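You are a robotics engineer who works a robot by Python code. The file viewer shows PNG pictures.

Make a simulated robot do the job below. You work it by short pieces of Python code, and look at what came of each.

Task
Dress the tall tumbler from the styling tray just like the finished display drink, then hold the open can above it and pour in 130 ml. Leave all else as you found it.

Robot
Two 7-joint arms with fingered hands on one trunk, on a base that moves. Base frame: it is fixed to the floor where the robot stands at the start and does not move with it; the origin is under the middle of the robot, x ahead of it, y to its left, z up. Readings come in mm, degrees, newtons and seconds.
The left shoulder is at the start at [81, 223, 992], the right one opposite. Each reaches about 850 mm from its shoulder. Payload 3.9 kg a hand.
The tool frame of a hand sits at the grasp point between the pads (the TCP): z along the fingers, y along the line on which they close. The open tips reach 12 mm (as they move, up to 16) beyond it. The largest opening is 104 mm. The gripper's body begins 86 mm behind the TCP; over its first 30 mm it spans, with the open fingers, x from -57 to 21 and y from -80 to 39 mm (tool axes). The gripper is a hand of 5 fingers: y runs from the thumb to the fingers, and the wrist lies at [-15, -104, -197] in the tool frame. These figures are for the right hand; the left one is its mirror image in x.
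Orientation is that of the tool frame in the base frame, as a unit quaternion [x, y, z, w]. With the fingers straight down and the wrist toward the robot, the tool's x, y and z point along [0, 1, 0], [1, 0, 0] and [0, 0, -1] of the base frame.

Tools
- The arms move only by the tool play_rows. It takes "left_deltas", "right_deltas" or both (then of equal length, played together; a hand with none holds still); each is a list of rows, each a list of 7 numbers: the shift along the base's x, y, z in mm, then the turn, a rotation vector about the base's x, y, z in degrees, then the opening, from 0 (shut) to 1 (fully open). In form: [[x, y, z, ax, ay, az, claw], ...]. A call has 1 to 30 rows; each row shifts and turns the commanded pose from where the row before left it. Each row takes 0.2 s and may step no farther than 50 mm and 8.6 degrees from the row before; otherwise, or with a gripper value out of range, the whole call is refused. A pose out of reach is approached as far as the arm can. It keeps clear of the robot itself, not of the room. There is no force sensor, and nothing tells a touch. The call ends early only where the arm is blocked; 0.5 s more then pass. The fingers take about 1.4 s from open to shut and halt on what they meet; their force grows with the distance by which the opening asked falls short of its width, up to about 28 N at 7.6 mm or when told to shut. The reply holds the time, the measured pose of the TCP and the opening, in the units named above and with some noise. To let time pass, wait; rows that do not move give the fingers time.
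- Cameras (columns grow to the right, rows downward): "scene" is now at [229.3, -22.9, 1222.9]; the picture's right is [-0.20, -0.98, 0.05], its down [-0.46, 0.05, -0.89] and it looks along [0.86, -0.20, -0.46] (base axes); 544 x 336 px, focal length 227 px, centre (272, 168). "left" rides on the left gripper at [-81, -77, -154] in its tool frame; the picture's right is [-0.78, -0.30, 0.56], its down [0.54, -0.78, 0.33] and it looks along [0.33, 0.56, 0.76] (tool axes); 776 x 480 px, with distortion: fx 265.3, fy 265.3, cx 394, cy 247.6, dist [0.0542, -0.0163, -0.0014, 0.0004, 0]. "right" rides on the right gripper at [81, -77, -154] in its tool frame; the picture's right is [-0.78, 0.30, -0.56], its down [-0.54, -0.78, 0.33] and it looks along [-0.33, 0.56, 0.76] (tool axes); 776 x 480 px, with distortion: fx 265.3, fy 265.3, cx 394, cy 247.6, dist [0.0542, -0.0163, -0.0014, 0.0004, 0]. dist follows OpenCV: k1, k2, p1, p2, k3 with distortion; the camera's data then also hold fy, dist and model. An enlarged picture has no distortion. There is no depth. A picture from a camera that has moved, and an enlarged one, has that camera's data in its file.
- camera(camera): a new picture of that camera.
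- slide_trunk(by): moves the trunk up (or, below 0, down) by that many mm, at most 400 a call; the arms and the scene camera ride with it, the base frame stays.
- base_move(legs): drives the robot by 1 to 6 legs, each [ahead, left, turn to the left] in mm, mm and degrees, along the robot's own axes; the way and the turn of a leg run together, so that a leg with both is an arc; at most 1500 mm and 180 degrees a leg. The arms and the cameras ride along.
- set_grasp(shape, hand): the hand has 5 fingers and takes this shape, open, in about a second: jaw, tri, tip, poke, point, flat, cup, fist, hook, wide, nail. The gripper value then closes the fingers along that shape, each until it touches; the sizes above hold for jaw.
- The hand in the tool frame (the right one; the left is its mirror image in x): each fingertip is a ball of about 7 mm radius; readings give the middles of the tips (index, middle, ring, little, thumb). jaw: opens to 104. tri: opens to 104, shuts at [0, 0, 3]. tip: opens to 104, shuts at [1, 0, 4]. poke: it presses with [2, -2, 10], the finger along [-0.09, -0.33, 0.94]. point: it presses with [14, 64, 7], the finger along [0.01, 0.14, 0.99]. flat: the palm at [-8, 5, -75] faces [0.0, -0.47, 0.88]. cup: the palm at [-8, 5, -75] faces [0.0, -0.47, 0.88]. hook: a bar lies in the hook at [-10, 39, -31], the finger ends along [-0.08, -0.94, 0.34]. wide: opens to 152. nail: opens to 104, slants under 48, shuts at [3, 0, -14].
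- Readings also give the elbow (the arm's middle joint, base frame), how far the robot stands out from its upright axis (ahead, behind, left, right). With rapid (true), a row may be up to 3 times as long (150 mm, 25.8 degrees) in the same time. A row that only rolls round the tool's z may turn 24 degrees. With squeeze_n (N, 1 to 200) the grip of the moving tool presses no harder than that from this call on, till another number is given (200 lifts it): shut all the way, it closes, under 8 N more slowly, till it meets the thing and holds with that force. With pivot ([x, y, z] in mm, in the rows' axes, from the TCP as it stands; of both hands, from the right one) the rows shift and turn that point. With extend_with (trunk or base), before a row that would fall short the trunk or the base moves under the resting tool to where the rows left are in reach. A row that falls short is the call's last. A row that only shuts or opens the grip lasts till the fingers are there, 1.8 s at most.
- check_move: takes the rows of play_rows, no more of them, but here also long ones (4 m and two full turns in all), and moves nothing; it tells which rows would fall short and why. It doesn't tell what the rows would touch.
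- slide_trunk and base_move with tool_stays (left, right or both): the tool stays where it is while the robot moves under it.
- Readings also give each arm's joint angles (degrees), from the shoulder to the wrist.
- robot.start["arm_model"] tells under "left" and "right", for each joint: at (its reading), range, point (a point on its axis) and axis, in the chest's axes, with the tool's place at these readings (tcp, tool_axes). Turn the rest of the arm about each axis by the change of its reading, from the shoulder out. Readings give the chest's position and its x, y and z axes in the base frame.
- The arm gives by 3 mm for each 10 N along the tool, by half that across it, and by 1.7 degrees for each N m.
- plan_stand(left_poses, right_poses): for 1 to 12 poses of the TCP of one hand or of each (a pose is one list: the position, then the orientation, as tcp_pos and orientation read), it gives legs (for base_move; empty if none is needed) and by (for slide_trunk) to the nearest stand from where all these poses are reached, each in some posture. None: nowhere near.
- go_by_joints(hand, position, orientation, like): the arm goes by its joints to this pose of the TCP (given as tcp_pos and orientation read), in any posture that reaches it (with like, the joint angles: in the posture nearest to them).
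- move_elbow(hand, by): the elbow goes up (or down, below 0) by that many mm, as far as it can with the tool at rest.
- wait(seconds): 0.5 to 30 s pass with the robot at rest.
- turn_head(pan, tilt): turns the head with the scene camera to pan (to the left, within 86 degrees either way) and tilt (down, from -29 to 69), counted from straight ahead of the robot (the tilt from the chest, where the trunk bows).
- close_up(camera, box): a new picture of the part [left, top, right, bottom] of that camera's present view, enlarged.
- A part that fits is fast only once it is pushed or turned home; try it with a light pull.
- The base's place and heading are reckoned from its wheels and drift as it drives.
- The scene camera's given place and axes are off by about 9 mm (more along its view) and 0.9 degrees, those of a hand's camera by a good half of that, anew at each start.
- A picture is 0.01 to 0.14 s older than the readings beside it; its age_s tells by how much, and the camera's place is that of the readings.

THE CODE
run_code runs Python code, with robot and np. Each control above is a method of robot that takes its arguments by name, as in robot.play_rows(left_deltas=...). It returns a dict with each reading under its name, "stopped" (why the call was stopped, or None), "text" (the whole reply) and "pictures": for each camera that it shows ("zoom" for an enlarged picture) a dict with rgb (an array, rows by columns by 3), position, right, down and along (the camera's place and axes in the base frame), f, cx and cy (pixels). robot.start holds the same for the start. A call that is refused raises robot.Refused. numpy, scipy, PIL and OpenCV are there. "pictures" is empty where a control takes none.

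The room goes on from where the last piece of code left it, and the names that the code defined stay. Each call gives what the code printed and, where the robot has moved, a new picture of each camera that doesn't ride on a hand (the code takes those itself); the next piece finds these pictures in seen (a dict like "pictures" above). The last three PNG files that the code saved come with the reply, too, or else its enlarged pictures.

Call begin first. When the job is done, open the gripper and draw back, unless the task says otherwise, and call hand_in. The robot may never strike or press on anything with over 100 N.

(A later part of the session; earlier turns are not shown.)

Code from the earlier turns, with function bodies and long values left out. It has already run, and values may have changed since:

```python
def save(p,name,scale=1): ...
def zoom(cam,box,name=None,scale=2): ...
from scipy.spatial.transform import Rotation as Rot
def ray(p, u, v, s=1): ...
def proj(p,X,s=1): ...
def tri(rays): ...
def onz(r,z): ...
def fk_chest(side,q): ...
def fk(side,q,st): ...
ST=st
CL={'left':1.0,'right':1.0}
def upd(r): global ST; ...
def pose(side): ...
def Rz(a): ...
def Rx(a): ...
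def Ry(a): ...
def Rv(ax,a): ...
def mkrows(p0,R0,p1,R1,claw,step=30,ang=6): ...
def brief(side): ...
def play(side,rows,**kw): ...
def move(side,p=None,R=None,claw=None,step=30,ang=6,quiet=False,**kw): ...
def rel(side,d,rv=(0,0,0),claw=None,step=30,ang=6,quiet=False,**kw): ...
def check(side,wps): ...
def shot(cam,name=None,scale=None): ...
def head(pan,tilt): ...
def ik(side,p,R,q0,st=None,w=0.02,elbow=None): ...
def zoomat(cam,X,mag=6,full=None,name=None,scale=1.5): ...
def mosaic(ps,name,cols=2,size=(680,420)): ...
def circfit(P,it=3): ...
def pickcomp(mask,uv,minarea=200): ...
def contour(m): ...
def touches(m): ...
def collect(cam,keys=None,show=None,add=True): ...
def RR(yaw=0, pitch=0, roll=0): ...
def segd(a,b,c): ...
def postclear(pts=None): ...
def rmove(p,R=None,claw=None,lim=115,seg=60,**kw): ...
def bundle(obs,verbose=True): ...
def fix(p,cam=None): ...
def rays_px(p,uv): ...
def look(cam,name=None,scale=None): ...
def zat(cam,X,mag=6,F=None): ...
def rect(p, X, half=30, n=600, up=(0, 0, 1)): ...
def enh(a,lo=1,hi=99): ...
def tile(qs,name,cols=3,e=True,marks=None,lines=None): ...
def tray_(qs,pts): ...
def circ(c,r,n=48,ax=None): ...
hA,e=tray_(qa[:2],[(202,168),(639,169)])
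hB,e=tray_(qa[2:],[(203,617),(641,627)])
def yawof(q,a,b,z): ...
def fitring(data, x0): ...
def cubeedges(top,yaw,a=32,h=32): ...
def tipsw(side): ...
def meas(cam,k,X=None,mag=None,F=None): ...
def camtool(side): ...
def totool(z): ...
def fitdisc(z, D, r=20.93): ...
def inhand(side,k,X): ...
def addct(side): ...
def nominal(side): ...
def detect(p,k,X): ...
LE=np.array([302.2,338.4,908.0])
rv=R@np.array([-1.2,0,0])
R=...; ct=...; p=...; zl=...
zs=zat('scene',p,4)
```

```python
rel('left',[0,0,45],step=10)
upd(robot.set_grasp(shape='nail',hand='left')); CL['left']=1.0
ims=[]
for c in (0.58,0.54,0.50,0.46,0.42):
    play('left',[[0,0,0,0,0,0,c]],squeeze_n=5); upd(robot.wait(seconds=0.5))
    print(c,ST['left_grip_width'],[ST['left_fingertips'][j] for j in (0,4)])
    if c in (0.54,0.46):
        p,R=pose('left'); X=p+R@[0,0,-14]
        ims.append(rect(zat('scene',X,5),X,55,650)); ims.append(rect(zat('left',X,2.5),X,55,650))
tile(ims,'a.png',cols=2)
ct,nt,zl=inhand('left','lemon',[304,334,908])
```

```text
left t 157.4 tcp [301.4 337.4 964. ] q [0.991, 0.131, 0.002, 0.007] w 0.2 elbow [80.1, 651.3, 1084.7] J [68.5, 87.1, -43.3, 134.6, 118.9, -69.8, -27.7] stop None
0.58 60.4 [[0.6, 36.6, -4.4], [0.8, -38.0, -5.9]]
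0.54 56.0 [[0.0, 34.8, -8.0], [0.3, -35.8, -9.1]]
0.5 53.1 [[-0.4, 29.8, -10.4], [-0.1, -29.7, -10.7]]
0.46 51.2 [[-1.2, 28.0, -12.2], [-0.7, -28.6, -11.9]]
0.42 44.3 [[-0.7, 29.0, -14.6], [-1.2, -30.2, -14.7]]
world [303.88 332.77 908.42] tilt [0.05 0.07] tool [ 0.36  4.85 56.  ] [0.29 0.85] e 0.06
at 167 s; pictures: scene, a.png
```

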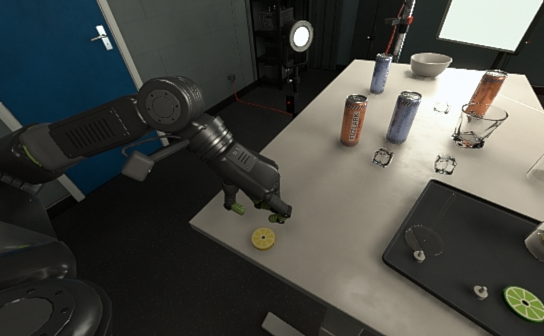

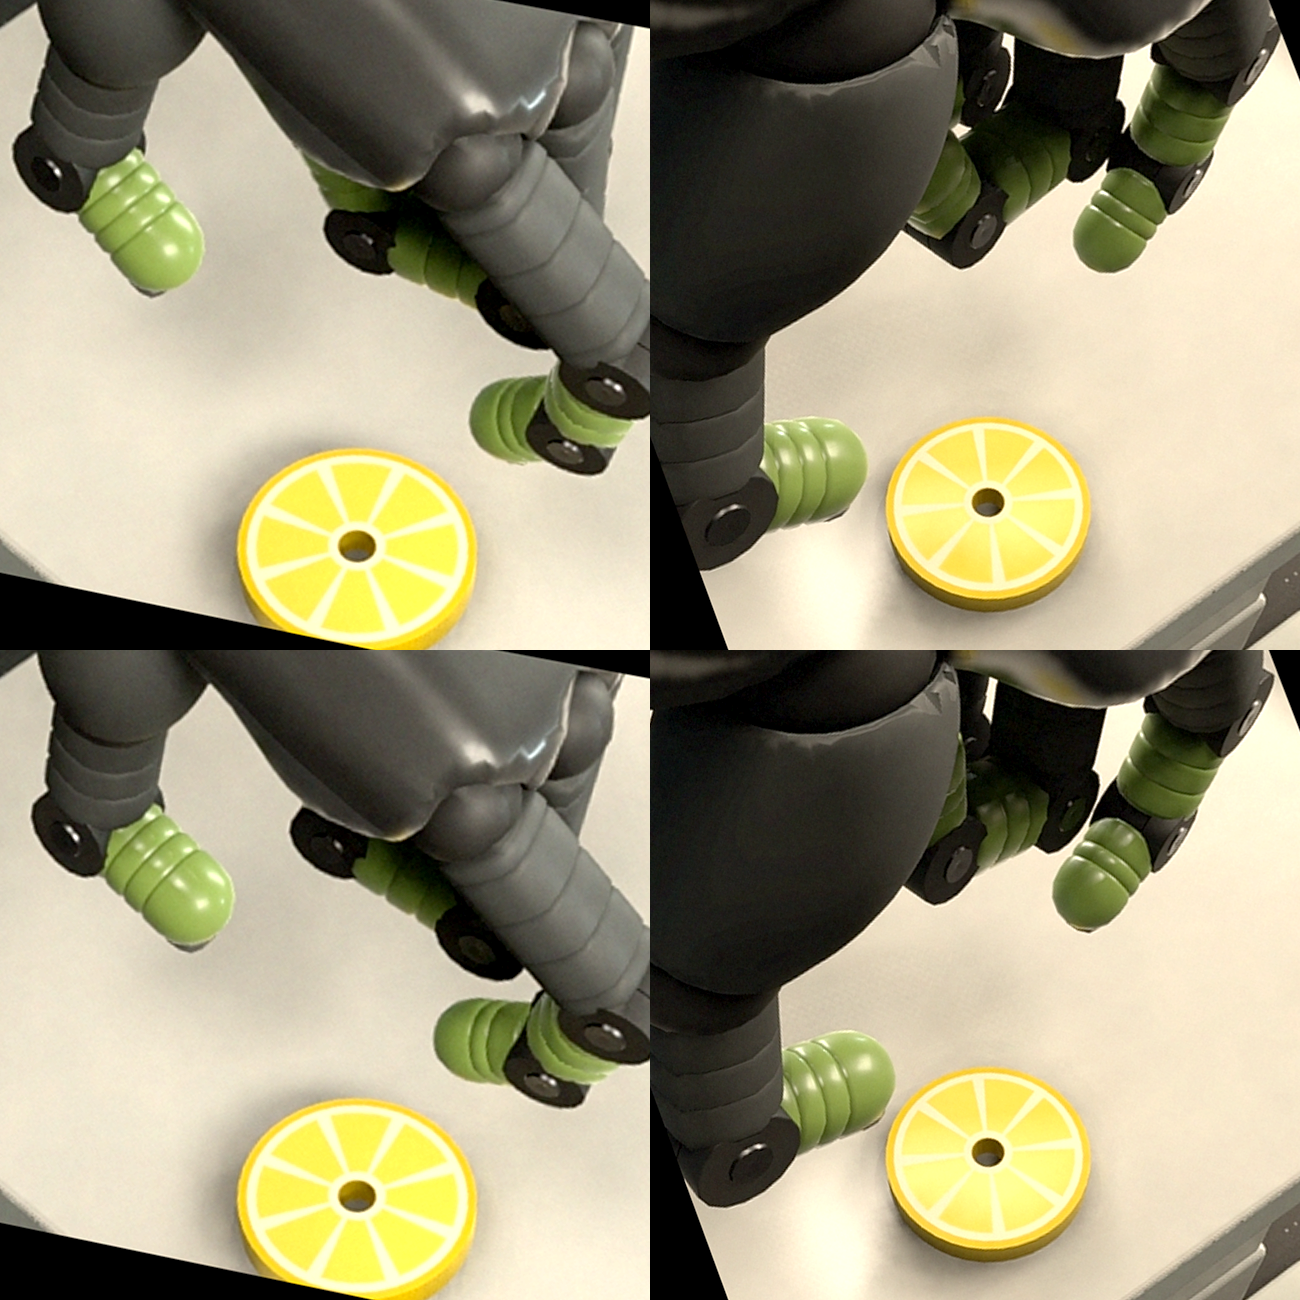

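```python
p,R=pose('left')
for qq,pts in ((ims[:2],[[(160,245),(822,465)],[(507,420),(1108,237)]]),(ims[2:],[[(190,900),(850,1080)],[(470,1037),(1088,893)]])):
    for pp in pts:
        X,e=tray_(qq,pp); print(R.T@(X-p),e)
for c in (0.58,0.52,0.48,0.44,0.40,0.36,0.40,0.44,0.48,0.52):
    play('left',[[0,0,0,0,0,0,c]],squeeze_n=200); upd(robot.wait(seconds=0.5))
    f=np.array(ST['left_fingertips']); print(c,ST['left_grip_width'],f[0],f[4],'dist %.1f'%np.linalg.norm(f[0]-f[4]))
```

```text
[ -0.  -34.8 -12.1] [1.3 1.3]
[ 0.3 34.7 -9.9] [0.9 0.9]
[  0.2 -28.4 -14.5] [1.1 1.1]
[ -0.3  27.7 -14.5] [1.1 1.1]
0.58 59.9 [ 0.5 37.3 -4.8] [  0.1 -37.9  -6.3] dist 75.2
0.52 53.8 [ -0.2  34.4 -10.5] [  0.8 -34.  -10.7] dist 68.4
0.48 50.4 [ -1.3  31.6 -11.7] [ -1.4 -33.7 -12.7] dist 65.3
0.44 45.6 [ -0.9  29.1 -14. ] [ -1.  -30.3 -14.9] dist 59.4
0.4 41.7 [ -0.7  28.1 -14.1] [ -0.3 -29.2 -15.1] dist 57.3
0.36 38.5 [ -2.4  25.9 -14.6] [ -1.9 -27.3 -14.7] dist 53.2
0.4 42.4 [ -2.7  27.6 -13.8] [ -2.5 -28.4 -15. ] dist 56.0
0.44 44.5 [ -1.2  30.6 -14.4] [ -1.  -30.6 -14.3] dist 61.2
0.48 49.8 [ -1.   32.2 -12.7] [ -0.9 -32.2 -13.7] dist 64.4
0.52 53.2 [ -0.3  33.7 -10.1] [  0.3 -34.3 -10.8] dist 68.0
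at 180 s; pictures: scene
```

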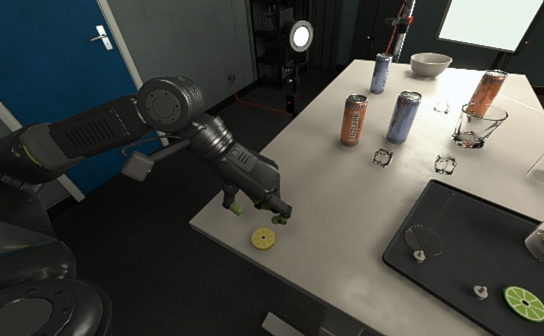

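```python
LE=np.array([303.9,332.8,908.0])
play('left',[[0,0,0,0,0,0,0.485]])
ct,nt,zl=inhand('left','lemon',LE)
p,R=pose('left')
rel('left',R@[ct[0]+1,ct[1],0]+[0,0,-(ct[2]-8)],R@np.array([0.5,0,0]),step=12)
ct,nt,zl=inhand('left','lemon',LE)
rel('left',R@[ct[0]+1,ct[1],0]+[0,0,-(ct[2]+2)],step=5)
ct,nt,zl=inhand('left','lemon',LE)
rel('left',R@[ct[0]+1,ct[1],0]+[0,0,-(ct[2]+8)],step=3)
ct,nt,zl=inhand('left','lemon',LE)
for i in range(4):
    z0=ct[2]
    rel('left',[0,0,-1.6],quiet=True); upd(robot.wait(seconds=0.5)); print(ST['left_tcp_pos'],[ST['left_fingertips'][j] for j in (0,4)]); ct,nt,zl=inhand('left','lemon',LE)
    if z0-ct[2]<0.5: break
zs=zat('scene',LE,4)
tile([rect(zs,LE,45,600),rect(zl,LE,45,600)],'a.png',cols=2)
```

```text
world [303.9  332.78 908.43] tilt [0.07 0.1 ] tool [ 0.38  4.85 55.99] [0.31 0.82] e 0.06
left t 182.4 tcp [305.5 333.8 915.2] q [0.992, 0.13, 0.002, 0.002] w 50.6 elbow [78.1, 649.9, 1078.8] J [62.2, 87.2, -48.0, 136.4, 111.6, -62.8, -29.7] stop None
world [303.36 332.57 907.22] tilt [0.08 0.12] tool [-0.81 -0.08  7.4 ] [0.26 0.21] e 0.06
left t 183.3 tcp [305.5 331.9 905.9] q [0.991, 0.131, 0.002, 0.001] w 50.6 elbow [79.7, 651.6, 1077.5] J [61.0, 87.2, -49.0, 136.5, 110.0, -61.5, -30.1] stop None
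world [304.23 333.89 908.9 ] tilt [0.04 0.15] tool [-1.39 -0.63 -1.99] [0.3  0.16] e 0.07
left t 184.4 tcp [304.5 333.6 900.8] q [0.992, 0.13, 0.003, 0.002] w 50.6 elbow [75.6, 651.9, 1078.2] J [60.1, 87.7, -49.6, 136.6, 109.6, -60.3, -31.1] stop None
world [303.25 332.94 908.75] tilt [0.21 0.1 ] tool [-0.8   0.64 -7.99] [0.49 0.24] e 0.07
[303.8, 335.2, 898.6] [[-0.8, 31.9, -12.2], [-0.5, -33.0, -13.2]]
world [304.25 334.04 908.05] tilt [0.16 0.17] tool [-1.05  1.13 -8.76] [0.4  0.18] e 0.06
[305.4, 334.7, 897.6] [[-0.8, 31.9, -12.2], [-0.5, -33.0, -13.2]]
world [304.18 333.59 909.13] tilt [0.12 0.1 ] tool [ -1.23   1.38 -10.45] [0.46 0.18] e 0.08
[303.8, 332.2, 896.5] [[-0.8, 31.9, -12.2], [-0.5, -33.0, -13.2]]
world [303.59 333.82 906.96] tilt [ 0.43 -0.04] tool [ -0.84   0.22 -12.18] [0.61 0.29] e 0.07
[303.9, 332.3, 896.1] [[0.2, 31.7, -11.2], [-0.5, -33.0, -13.2]]
world [303.55 333.85 906.97] tilt [ 0.54 -0.07] tool [ -0.89   0.27 -12.65] [0.75 0.34] e 0.08
at 188 s; pictures: scene, a.png
```

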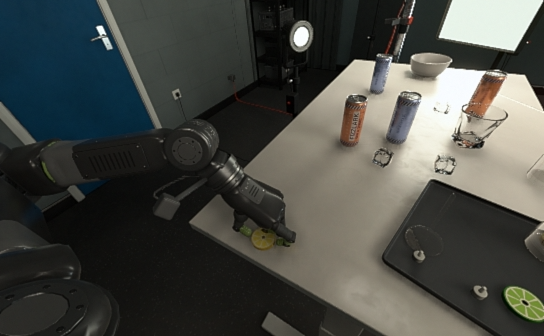

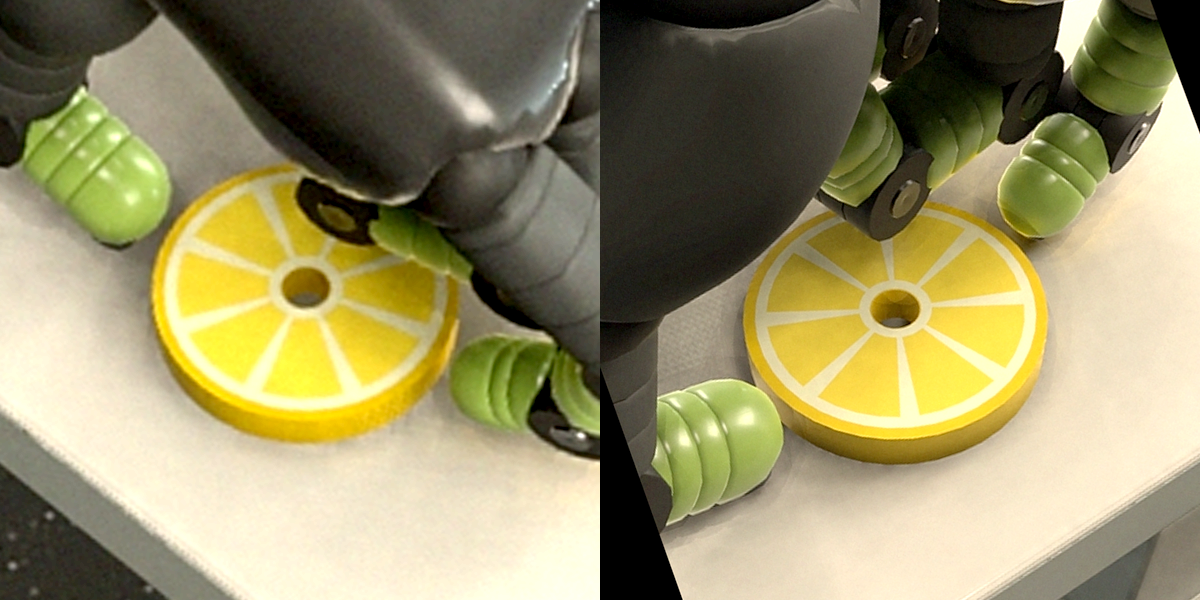

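```python
rel('left',[0,0,-1.5],quiet=True)
play('left',[[0,0,0,0,0,0,0.0]],squeeze_n=5); brief('left'); print(ST['left_fingertips'])
ct,nt,zl=inhand('left','lemon',LE)
zs=zat('scene',LE,4)
a=[rect(zs,LE,45,600),rect(zl,LE,45,600)]
rel('left',[0,0,12],step=6)
p,R=pose('left'); print(ST['left_fingertips'])
ct,nt,zl=inhand('left','lemon',p+R@ct)
zs=zat('scene',LE,4)
a+=[rect(zs,LE+[0,0,5],45,600),rect(zl,LE+[0,0,5],45,600)]
tile(a,'a.png',cols=2)
```

```text
left t 189.6 tcp [304.9 333.7 894.1] q [0.991, 0.13, 0.002, 0.003] w 41.3 elbow [74.8, 652.6, 1080.8] J [59.2, 87.7, -50.3, 136.6, 108.7, -59.2, -31.5] stop None
[[-1.4, 28.5, -14.5], [8.9, -2.2, -47.7], [24.6, -7.0, -55.6], [35.9, -8.0, -62.6], [-2.3, -29.2, -14.8]]
world [303.61 333.4  907.93] tilt [ 0.53 -0.19] tool [ -1.46   0.62 -14.47] [0.79 0.68] e 0.10
left t 190.5 tcp [304.2 334.8 904.3] q [0.991, 0.131, 0.002, 0.002] w 41.0 elbow [71.7, 650.5, 1080.4] J [60.4, 87.7, -48.9, 136.7, 110.1, -60.9, -30.7] stop None
[[-1.4, 28.5, -14.5], [8.3, -2.9, -55.9], [25.0, -5.6, -63.2], [36.0, -6.7, -69.5], [-0.5, -28.1, -15.4]]
world [303.68 332.57 918.61] tilt [-0.36 -0.51] tool [ -1.17   0.78 -14.4 ] [-0.13  0.71] e 0.32
at 191 s; pictures: scene, a.png
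```

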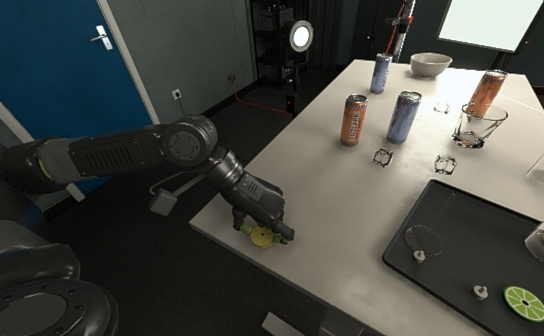

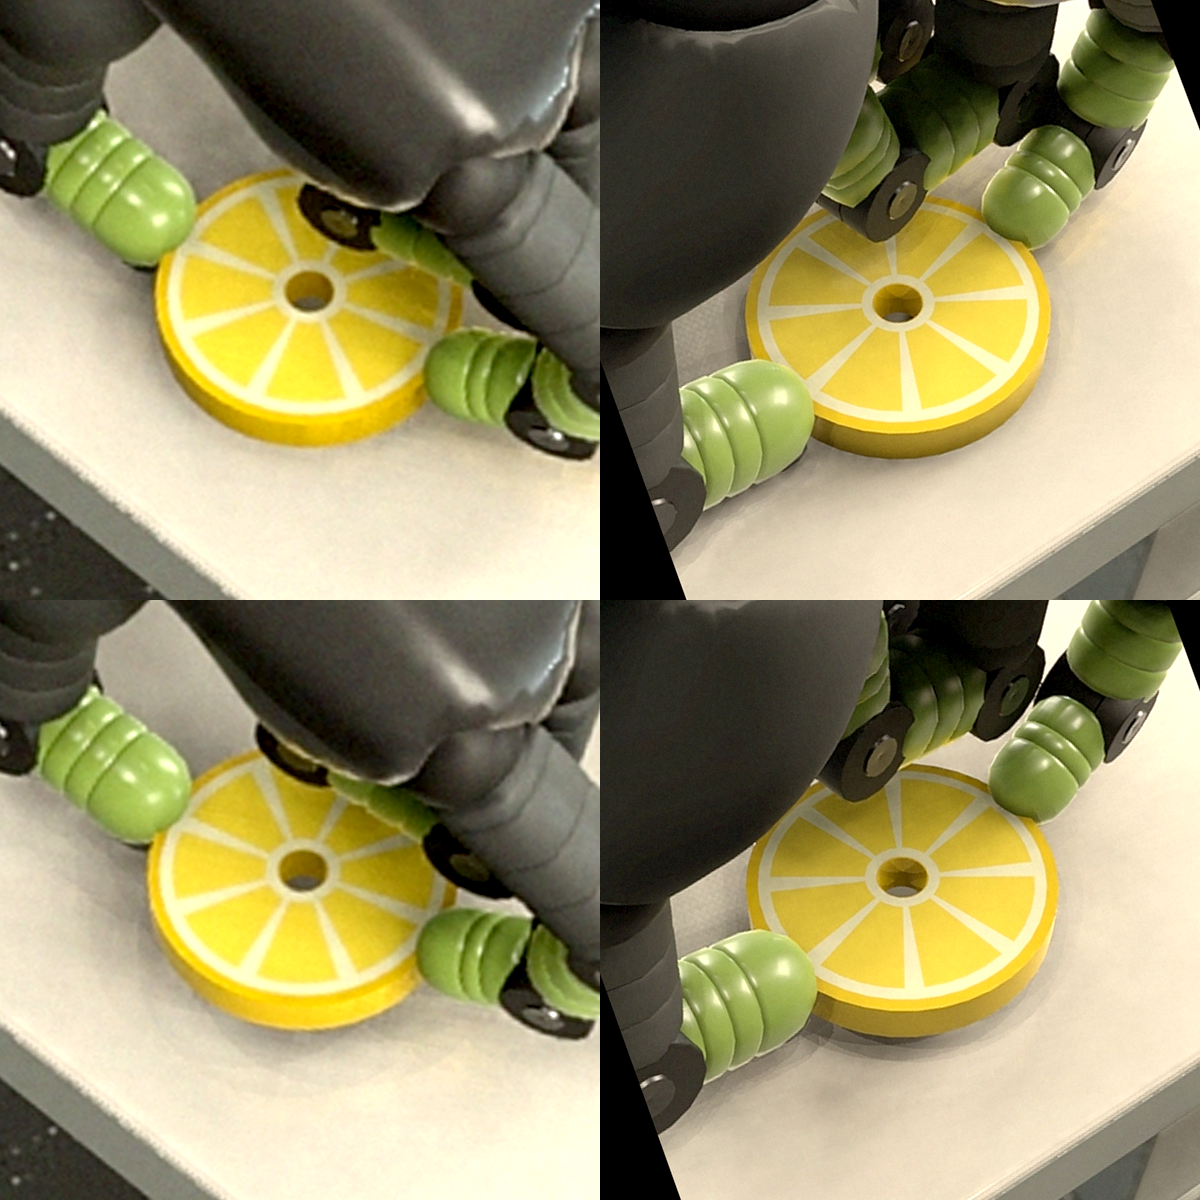

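```python
rel('left',[70,-40,0],step=15)
for i in range(3):
    p,R=pose('left'); print(ST['t'],ST['left_grip_width'],[ST['left_fingertips'][j] for j in (0,4)])
    ct,nt,zl=inhand('left','lemon',p+R@ct)
    if i<2: upd(robot.wait(seconds=2))
zs=zat('scene',p+R@ct,4)
tile([rect(zs,p+R@ct,45,450),rect(zl,p+R@ct,45,450)],'a.png',cols=2)
```

```text
left t 192.6 tcp [374.7 294.6 904.4] q [0.991, 0.131, 0.001, 0.002] w 41.2 elbow [168.6, 618.3, 1032.7] J [67.8, 68.3, -53.5, 125.5, 100.4, -68.7, -22.7] stop None
192.6 41.2 [[-1.4, 28.5, -14.5], [-0.5, -28.1, -15.4]]
world [374.03 291.81 918.98] tilt [-0.66 -0.64] tool [ -1.1    0.8  -14.33] [-0.5   0.76] e 0.09
194.6 41.2 [[-1.4, 28.5, -14.5], [-0.5, -28.1, -15.4]]
world [373.93 291.81 918.92] tilt [-0.6  -0.62] tool [ -1.12   0.78 -14.35] [-0.43  0.77] e 0.09
196.6 41.2 [[-1.4, 28.5, -14.5], [-0.5, -28.1, -15.4]]
world [373.94 291.81 918.89] tilt [-0.63 -0.67] tool [ -1.11   0.79 -14.33] [-0.47  0.8 ] e 0.09
at 197 s; pictures: scene, a.png
```

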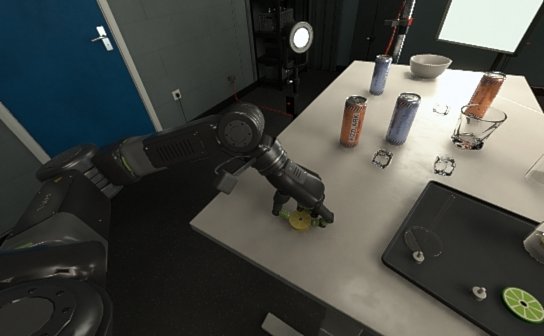

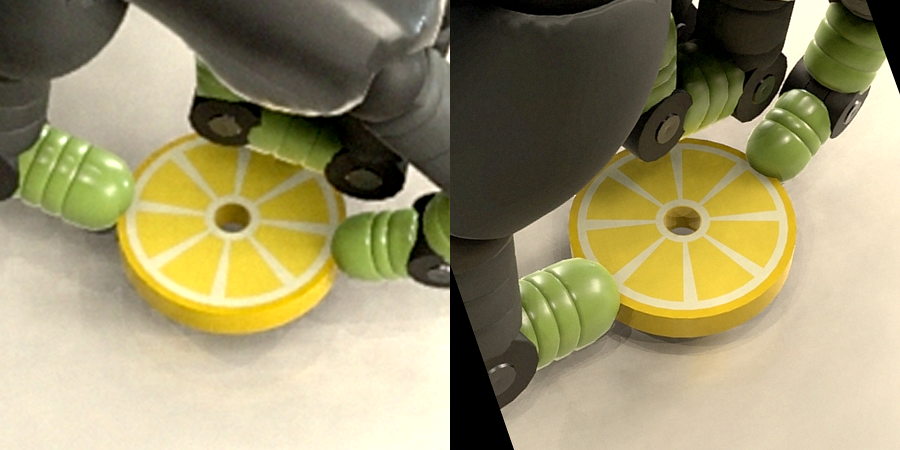

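```python
CTL=ct.copy()
upd(robot.move_elbow(hand='right',by=60)); brief('right'); print(postclear())
rmove([425,-105,1105],RR(50,0))
upd(robot.turn_head(pan=0,tilt=35))
ROD=np.array([459.2,90.1,1028.9])
zs=zat('scene',ROD,6); zr=zat('right',ROD,6)
qs=[rect(zs,ROD,15,450),rect(zr,ROD,15,450)]
tile(qs,'a.png',cols=2,marks=[ROD])
```

```text
right t 197.9 tcp [ 441.1 -150.4 1159.7] q [0.642, 0.767, 0.0, -0.001] w 103.8 elbow [97.0, -355.6, 1307.3] J [-1.5, 131.9, 37.3, 107.3, 119.1, -64.0, 30.9] stop None
(197, 204)
right t 201.3 tcp [ 425.6 -105.3 1104.4] q [0.342, 0.94, 0.001, 0.0] w 103.8 elbow [139.2, -385.6, 1258.7] J [-16.9, 123.8, 48.5, 109.7, 130.8, -59.7, -8.5] stop None
post (159, 139)
at 203 s; pictures: scene, a.png
```

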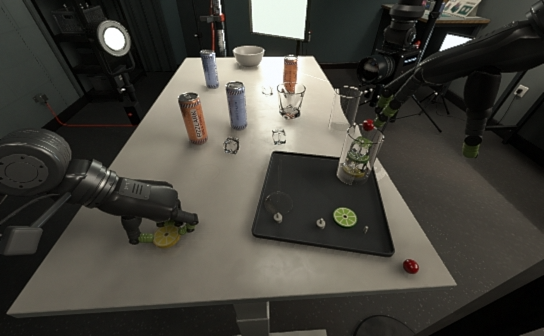

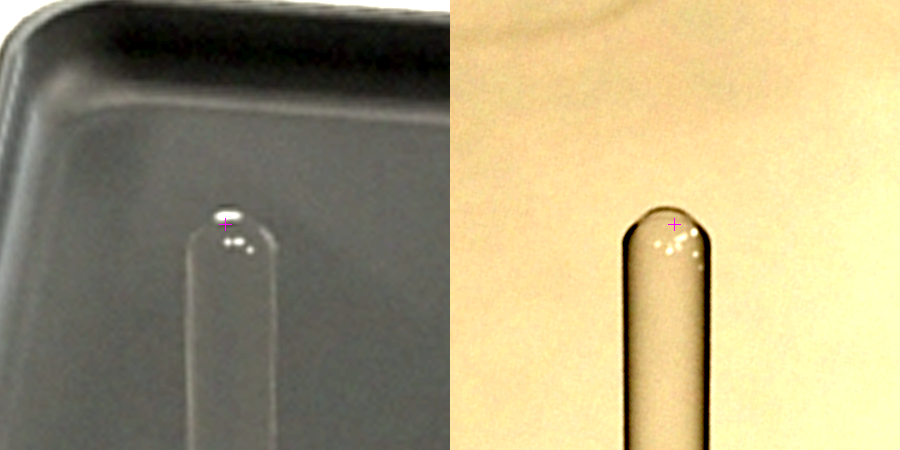

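```python
ROD,e=tray_(qs,[(232,220),(667,219)]); print(ROD,e)
YT=-60
Rt=RR(YT)
move('left',[375,292,1050],Rt,step=20)
tgt=ROD+[0,0,7+22]-Rt@CTL
move('left',tgt,Rt,step=20)
upd(robot.wait(seconds=0.5))
p,R=pose('left'); ct,nt,zl=inhand('left','lemon',p+R@CTL)
X=p+R@ct
zs,Ds=meas('scene','lemon',X); zr,Dr=meas('right','lemon',X,mag=4)
for D in (Ds,Dr):
    if D: print(D['r'],D['e'])
if Ds and Dr: print(tri([Ds['ray'],Dr['ray']]))
V=X-[0,0,20]
qs=[rect(zat('scene',V,5),V,40,600),rect(zat('right',V,4),V,40,600)]
axis=np.array([ROD+[0,0,h] for h in np.arange(-60,40,2.)])
tile(qs,'a.png',cols=2,lines=[axis])
```

```text
[ 458.2   89.7 1030.2] [0.1 0.1]
left t 204.7 tcp [ 375.3  290.6 1051.6] q [0.966, 0.257, 0.001, 0.002] w 40.8 elbow [209.6, 609.3, 1080.8] J [90.9, 62.6, -47.3, 122.6, 106.8, -85.1, 3.8] stop None
left t 208.0 tcp [ 459.3   90.5 1043.8] q [0.965, 0.261, -0.002, -0.001] w 40.8 elbow [346.4, 447.3, 1102.5] J [98.6, 25.4, -63.1, 102.5, 86.4, -81.4, 17.7] stop None
world [ 456.41   90.5  1058.52] tilt [-0.02 -0.51] tool [ -1.44   0.3  -14.42] [-0.51  0.23] e 0.17
21.052996527638715 3.1638036817871114
20.9579566654207 0.6822124361758217
(array([ 458.5,   89.2, 1058.8]), array([0.5, 0.5]))
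at 209 s; pictures: scene, a.png
```

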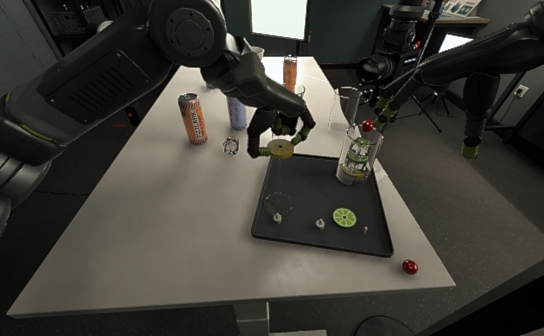

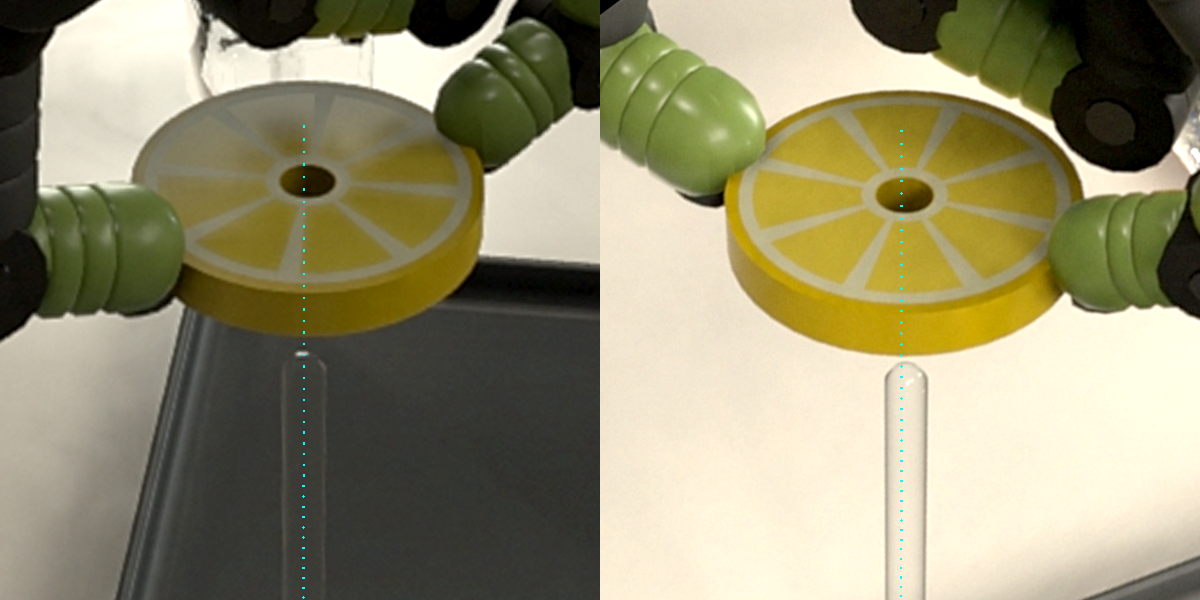

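```python
def two(V,half=35,n=600,name='a.png',axis=True,mags=(5,4),extra=None):
    qs=[rect(zat('scene',V,mags[0]),V,half,n),rect(zat('right',V,mags[1]),V,half,n)]
    if extra: qs.append(rect(zat(extra,V,2.5),V,half,n))
    ax=np.array([ROD+[0,0,h] for h in np.arange(-100,60,2.)])
    tile(qs,name,cols=len(qs),lines=[ax] if axis else None); return qs
def lateral(qs,hole,rod):
    # hole and rod: one pixel on each one's axis in each view -> xy offset hole - rod
    n=qs[0]['rgb'].shape[0]
    def xy(pts):
        A=[];b=[]
        for q,p in zip(qs,pts):
            o,d=ray(q,p[0]%n,p[1]%n); m=np.array([-d[1],d[0]]); m/=np.linalg.norm(m); A.append(m); b.append(m@o[:2])
        return np.linalg.lstsq(np.array(A),np.array(b),rcond=None)[0]
    h,r=xy(hole),xy(rod)
    with np.printoptions(precision=2): print('hole',h,'rod',r,'off',h-r)
    return h-r
off=lateral(qs,[(308,181),(904.5,195)],[(303.5,400),(906.5,400)])
rel('left',[-off[0],-off[1],-18.5],step=6); upd(robot.wait(seconds=0.5))
qs=two(ROD+[0,0,-5])
```

```text
hole [458.35  89.17] rod [459.11  89.7 ] off [-0.76 -0.53]
left t 209.7 tcp [ 459.1   90.  1023.7] q [0.965, 0.261, -0.002, -0.001] w 40.6 elbow [346.6, 453.5, 1093.4] J [96.6, 26.1, -64.0, 104.0, 84.7, -80.0, 17.9] stop None
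at 210 s; pictures: scene, a.png
```

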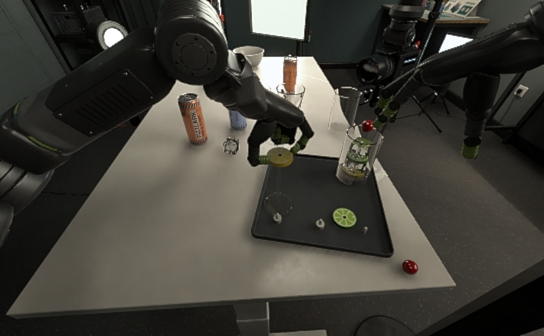

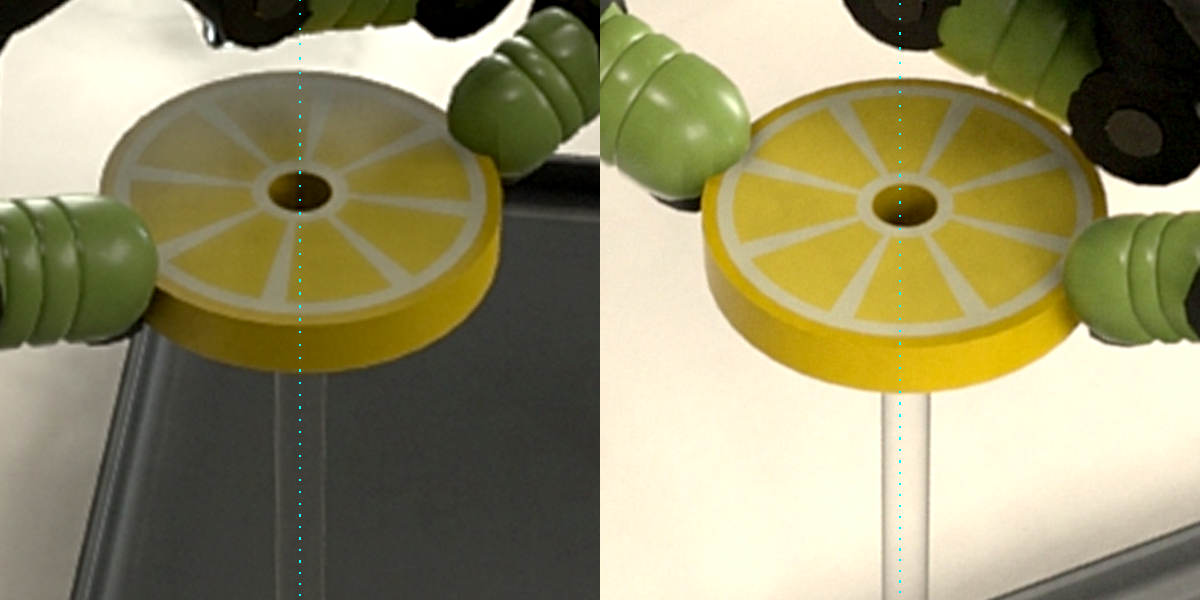

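```python
rel('left',[0,0,-14],step=3); upd(robot.wait(seconds=0.5))
qs=two(ROD+[0,0,-5],extra='left',n=450)
p,R=pose('left'); print(ST['left_fingertips'])
```

```text
left t 211.5 tcp [ 459.7   89.7 1011.6] q [0.965, 0.261, -0.002, -0.001] w 40.6 elbow [344.1, 454.0, 1085.5] J [95.1, 26.5, -64.6, 104.8, 83.3, -79.0, 17.8] stop None
[[-0.6, 27.5, -14.1], [9.2, -2.3, -57.3], [24.9, -5.5, -63.3], [36.5, -6.8, -69.0], [-0.8, -28.2, -14.6]]
at 212 s; pictures: scene, a.png
```

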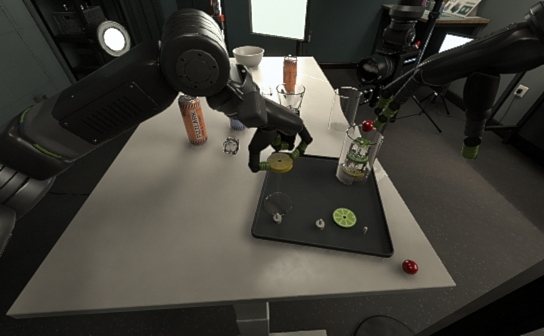

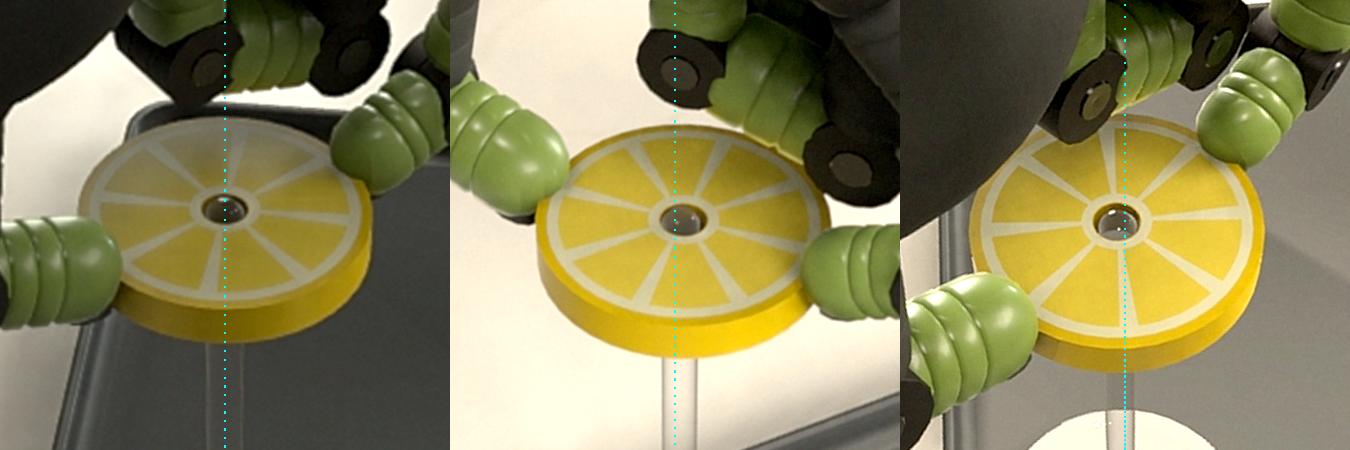

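```python
rel('left',[0,0,-10],step=3)
qs=two(ROD+[0,0,-5],n=450,name='b.png')
play('left',[[0,0,0,0,0,0,0.5]]); upd(robot.wait(seconds=0.5))
rel('left',[0,0,45],step=10)
qs=two(ROD+[0,0,-60],half=75,n=600,mags=(3,3))
```

```text
left t 213.2 tcp [ 459.3   90.1 1001.6] q [0.965, 0.261, -0.002, -0.001] w 40.6 elbow [346.0, 456.5, 1080.0] J [94.0, 26.8, -65.1, 105.5, 82.4, -78.2, 17.9] stop None
left t 216.7 tcp [ 459.7   89.9 1046.1] q [0.965, 0.261, -0.001, -0.001] w 52.1 elbow [350.3, 449.3, 1108.1] J [98.5, 25.1, -62.4, 102.0, 86.3, -82.1, 17.3] stop None
at 217 s; pictures: scene, b.png, a.png
```

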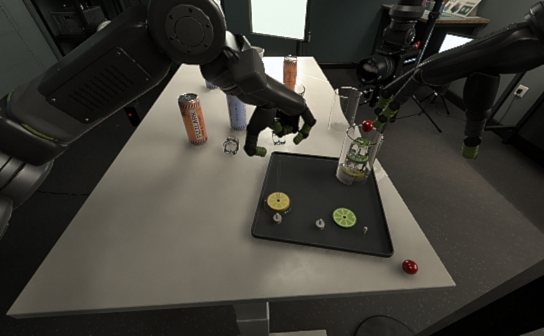

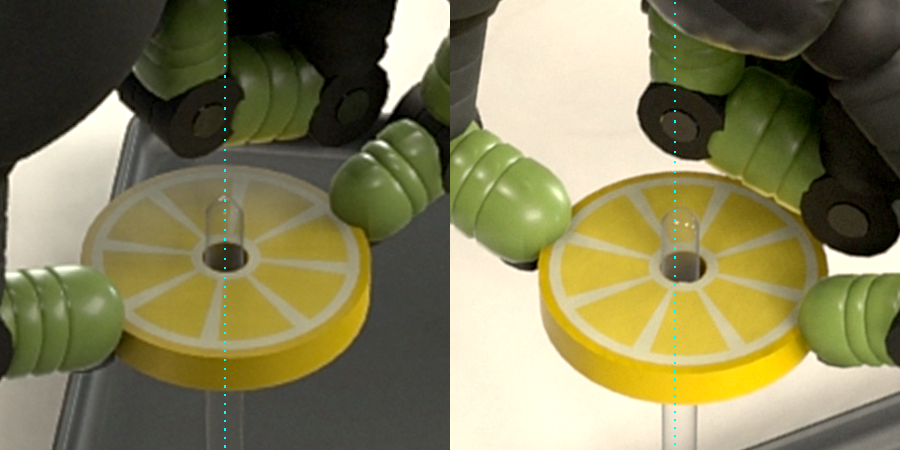

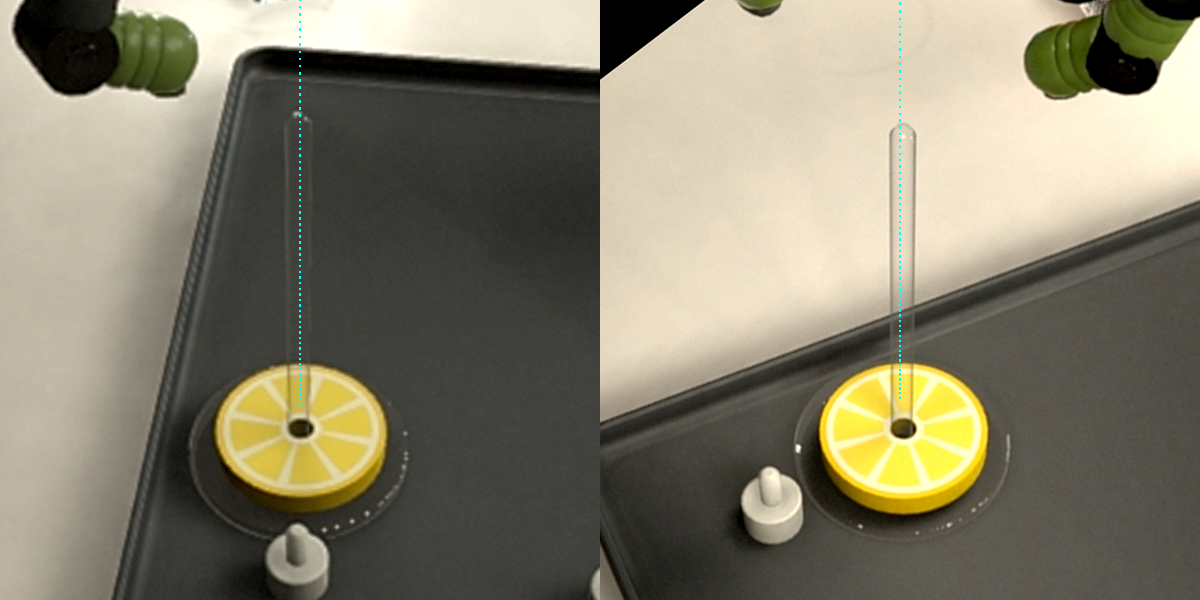

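```python
move('left',[480,130,1110],RR(-40),step=25)
upd(robot.set_grasp(shape='tri',hand='left')); CL['left']=1.0
move('left',[590,300,1130],RR(-35,10),step=25,claw=0.5,squeeze_n=200)
upd(robot.wait(seconds=0.5))
FL=look('left','b.png',1.3)
CO=np.array([672,305,1037.]); CB=np.array([735,205,1037.])
FS=look('scene'); FR=look('right')
qo=[rect(zat('scene',CO,6,FS),CO,40,450),rect(zat('left',CO,4,FL),CO,40,450),rect(zat('right',CO,6,FR),CO,40,450)]
qb=[rect(zat('scene',CB,6,FS),CB,40,450),rect(zat('left',CB,4,FL),CB,40,450),rect(zat('right',CB,6,FR),CB,40,450)]
tile(qo+qb,'a.png',cols=3)
```

```text
left t 217.9 tcp [ 479.3  130.2 1110.7] q [0.906, 0.422, 0.0, 0.0] w 52.1 elbow [336.5, 461.8, 1151.6] J [108.0, 27.3, -62.2, 98.8, 84.7, -89.6, 32.5] stop None
left t 221.9 tcp [ 589.1  298.9 1129.5] q [0.884, 0.459, 0.039, 0.076] w 51.0 elbow [292.2, 534.8, 1120.4] J [102.9, 42.8, -56.1, 83.5, 85.2, -81.4, 5.5] stop None
at 222 s; pictures: scene, b.png, a.png
```

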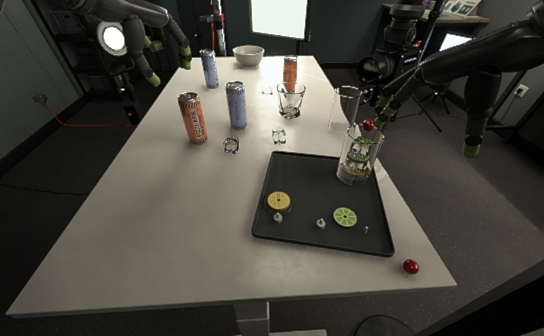

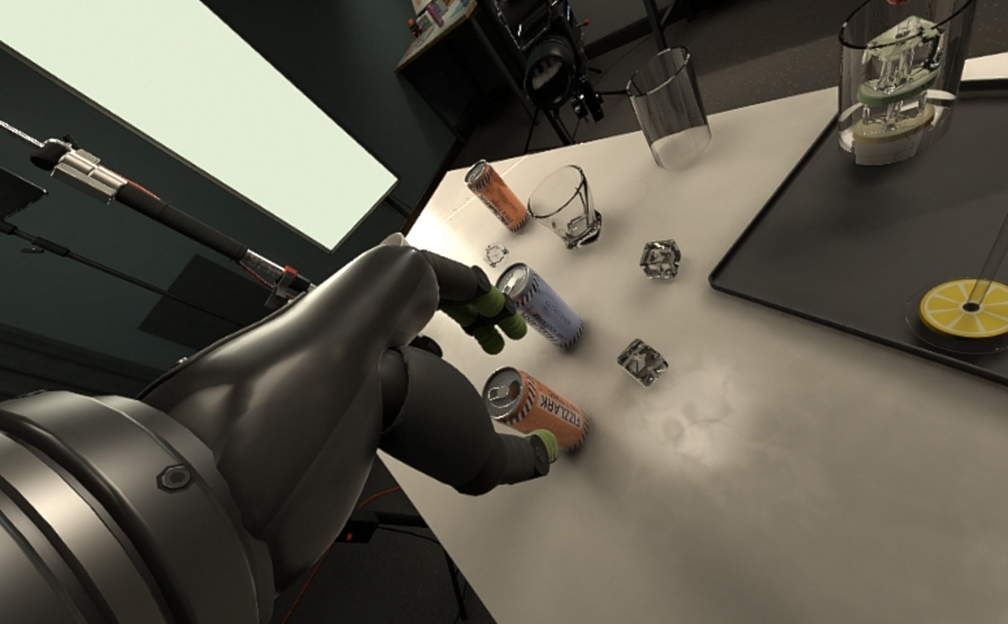

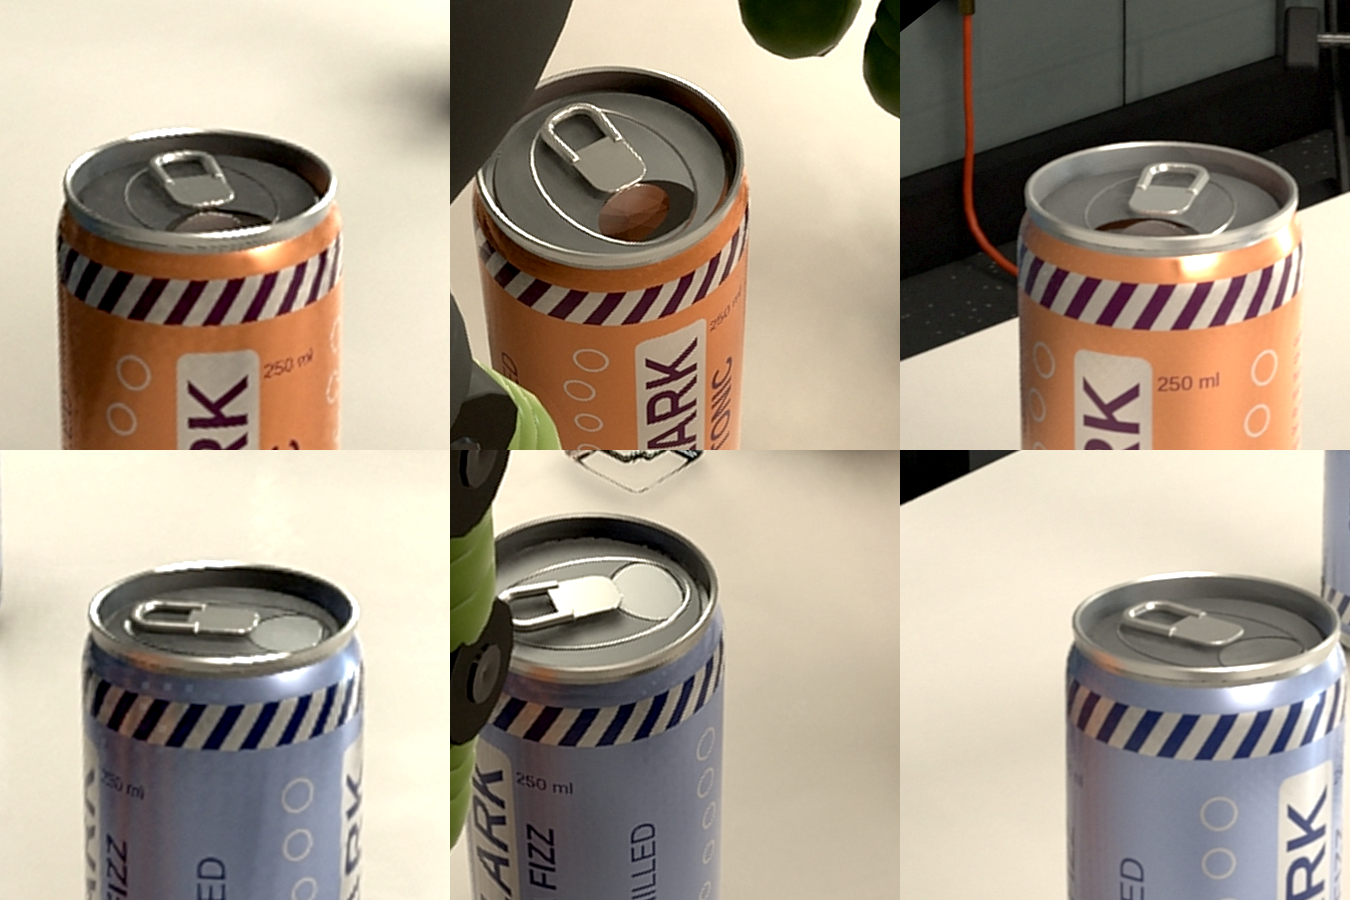

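```python
ro,e=fitring([(qo[0],[(65,187),(335,180),(200,131),(200,235),(110,143),(290,145),(110,222),(290,218)]),(qo[1],[(480,190),(746,170),(615,69),(610,258),(700,100),(520,235),(700,232)]),(qo[2],[(1026,192),(1297,192),(1160,144),(1160,242),(1075,155),(1250,157),(1075,230),(1250,229)])],[680,310,1037,24]); print('open',ro,e)
rb,e=fitring([(qb[0],[(91,612),(358,615),(225,565),(225,663),(140,576),(310,578),(140,651),(310,652)]),(qb[1],[(717,588),(590,515),(590,672),(680,537),(680,648),(520,532)]),(qb[2],[(1074,622),(1340,626),(1207,575),(1207,675),(1120,586),(1295,588),(1120,662),(1295,663)])],[745,205,1037,24]); print('blue',rb,e)
m,e=tray_(qo[:2],[(220,228),(648,212)]); print('mouth',m,e,m-ro[:3])
for zz in (ro[2]-5,ro[2]-6.5):
    a=onz(ray(qo[1],598-450,225),zz);b=onz(ray(qo[1],697-450,198),zz);c=onz(ray(qo[1],632-450,183),zz);d=onz(ray(qo[1],662-450,238),zz)
    print(np.linalg.norm(a-b),np.linalg.norm(c-d),(a+b)/2-ro[:3],np.degrees(np.arctan2(*(d-c)[1::-1])))
t1,e=tray_(qo,[(180,153),(570,106),(1178,165)]); t2,e2=tray_(qo,[(208,205),(626,189),(1160,214)]); print('tab',t1,t2,np.degrees(np.arctan2(*(t2-t1)[1::-1])),e,e2)
for name,P,yaw in (('B',hB,15),('A',hA,-15),('A',hA,-105),('A',hA,75)):
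    for side in ('left','right'):
        q,ep,er,pts=ik(side,np.array([P[0],P[1],922]),RR(yaw),ST[side+'_joint angles']); print(name,yaw,side,q,round(ep,1),round(er,1),pts[3])
```

```text
open [ 690.3  317.6 1035.5   24.7] 0.7597969749857244
blue [ 767.5  211.1 1035.2   24.6] 0.5232252409559668
mouth [ 680.2  309.8 1031.9] [0.7 0.7] [-10.1  -7.7  -3.5]
19.3719274106255 14.909295312006657 [-9.2 -7.1 -5. ] -154.74185977813966
19.493862447810788 15.003140670795178 [-7.8 -7.  -6.5] -154.74185977813957
tab [ 703.6  326.7 1034.8] [ 687.   314.3 1032.2] -143.4015723569541 [0.4 0.  0.4] [0.9 1.6 1. ]
B 15 left [ 96.4  -3.5 -79.4  45.2  48.9 -80.1  64. ] 0.0 0.0 [ 370.3  286.  1084.8]
B 15 right [-66.  147.   68.   89.8  70.  -35.4  57.5] 80.8 16.0 [ 319.6 -283.4 1161.4]
A -15 left [ 88.4  28.2 -69.6  79.5  58.9 -73.4  34. ] 0.0 0.0 [ 339.7  463.6 1047.2]
A -15 right [-66.  147.   71.9 103.4  57.9 -45.8  99.1] 151.4 31.2 [ 319.5 -283.  1162.7]
A -105 left [ 98.1   1.7 -54.4   7.6  91.5 -99.  -95.6] 5.7 1.8 [ 372.1  319.3 1102.6]
A -105 right [-66.  147.   76.5  99.4  92.  -67.8 166.1] 192.5 52.4 [ 319.2 -282.7 1164.3]
A 75 left [ 100.6    1.1  -90.1   44.7   58.5 -108.8  112.1] 0.0 0.0 [ 371.8  311.7 1105.1]
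A 75 right [-66.  147.   68.5  94.5 115.3 -19.8 -23. ] 137.1 22.9 [ 319.6 -283.4 1161.6]
at 222 s; pictures: none, as the robot has not moved
```

```python
CAN=ro[:3].copy(); BLU=rb[:3].copy()
RA=RR(-15)
move('left',[hA[0]-5,hA[1]-2,1075],RA,step=25,claw=0.5)
move('left',[hA[0],hA[1],1010],RA,step=15)
move('left',[hA[0],hA[1],965],RA,step=12)
upd(robot.wait(seconds=0.5))
zl=zat('left',hA-[0,0,12],4); zs=zat('scene',hA,3)
top=hA-[0,0,2.3]
qs=[rect(zl,top-[0,0,12],35,600),rect(zs,top+[0,0,10],80,600)]
tile(qs,'a.png',cols=2,lines=[cubeedges(top,-15)],marks=[top])
```

```text
left t 224.0 tcp [ 639.5  212.6 1075.2] q [0.795, 0.607, 0.002, 0.0] w 51.0 elbow [348.6, 441.1, 1142.0] J [106.2, 24.5, -68.3, 71.3, 70.4, -84.5, 29.2] stop None
left t 225.5 tcp [ 648.8  215.7 1010.9] q [0.792, 0.61, 0.0, 0.004] w 51.0 elbow [347.3, 458.1, 1098.7] J [99.1, 26.9, -69.3, 75.7, 66.4, -79.5, 31.8] stop None
left t 227.6 tcp [645.6 215.2 966.1] q [0.792, 0.61, -0.002, -0.005] w 51.0 elbow [344.8, 462.6, 1080.3] J [95.2, 28.1, -71.8, 78.5, 64.3, -76.3, 33.9] stop None
at 228 s; pictures: scene, a.png
```

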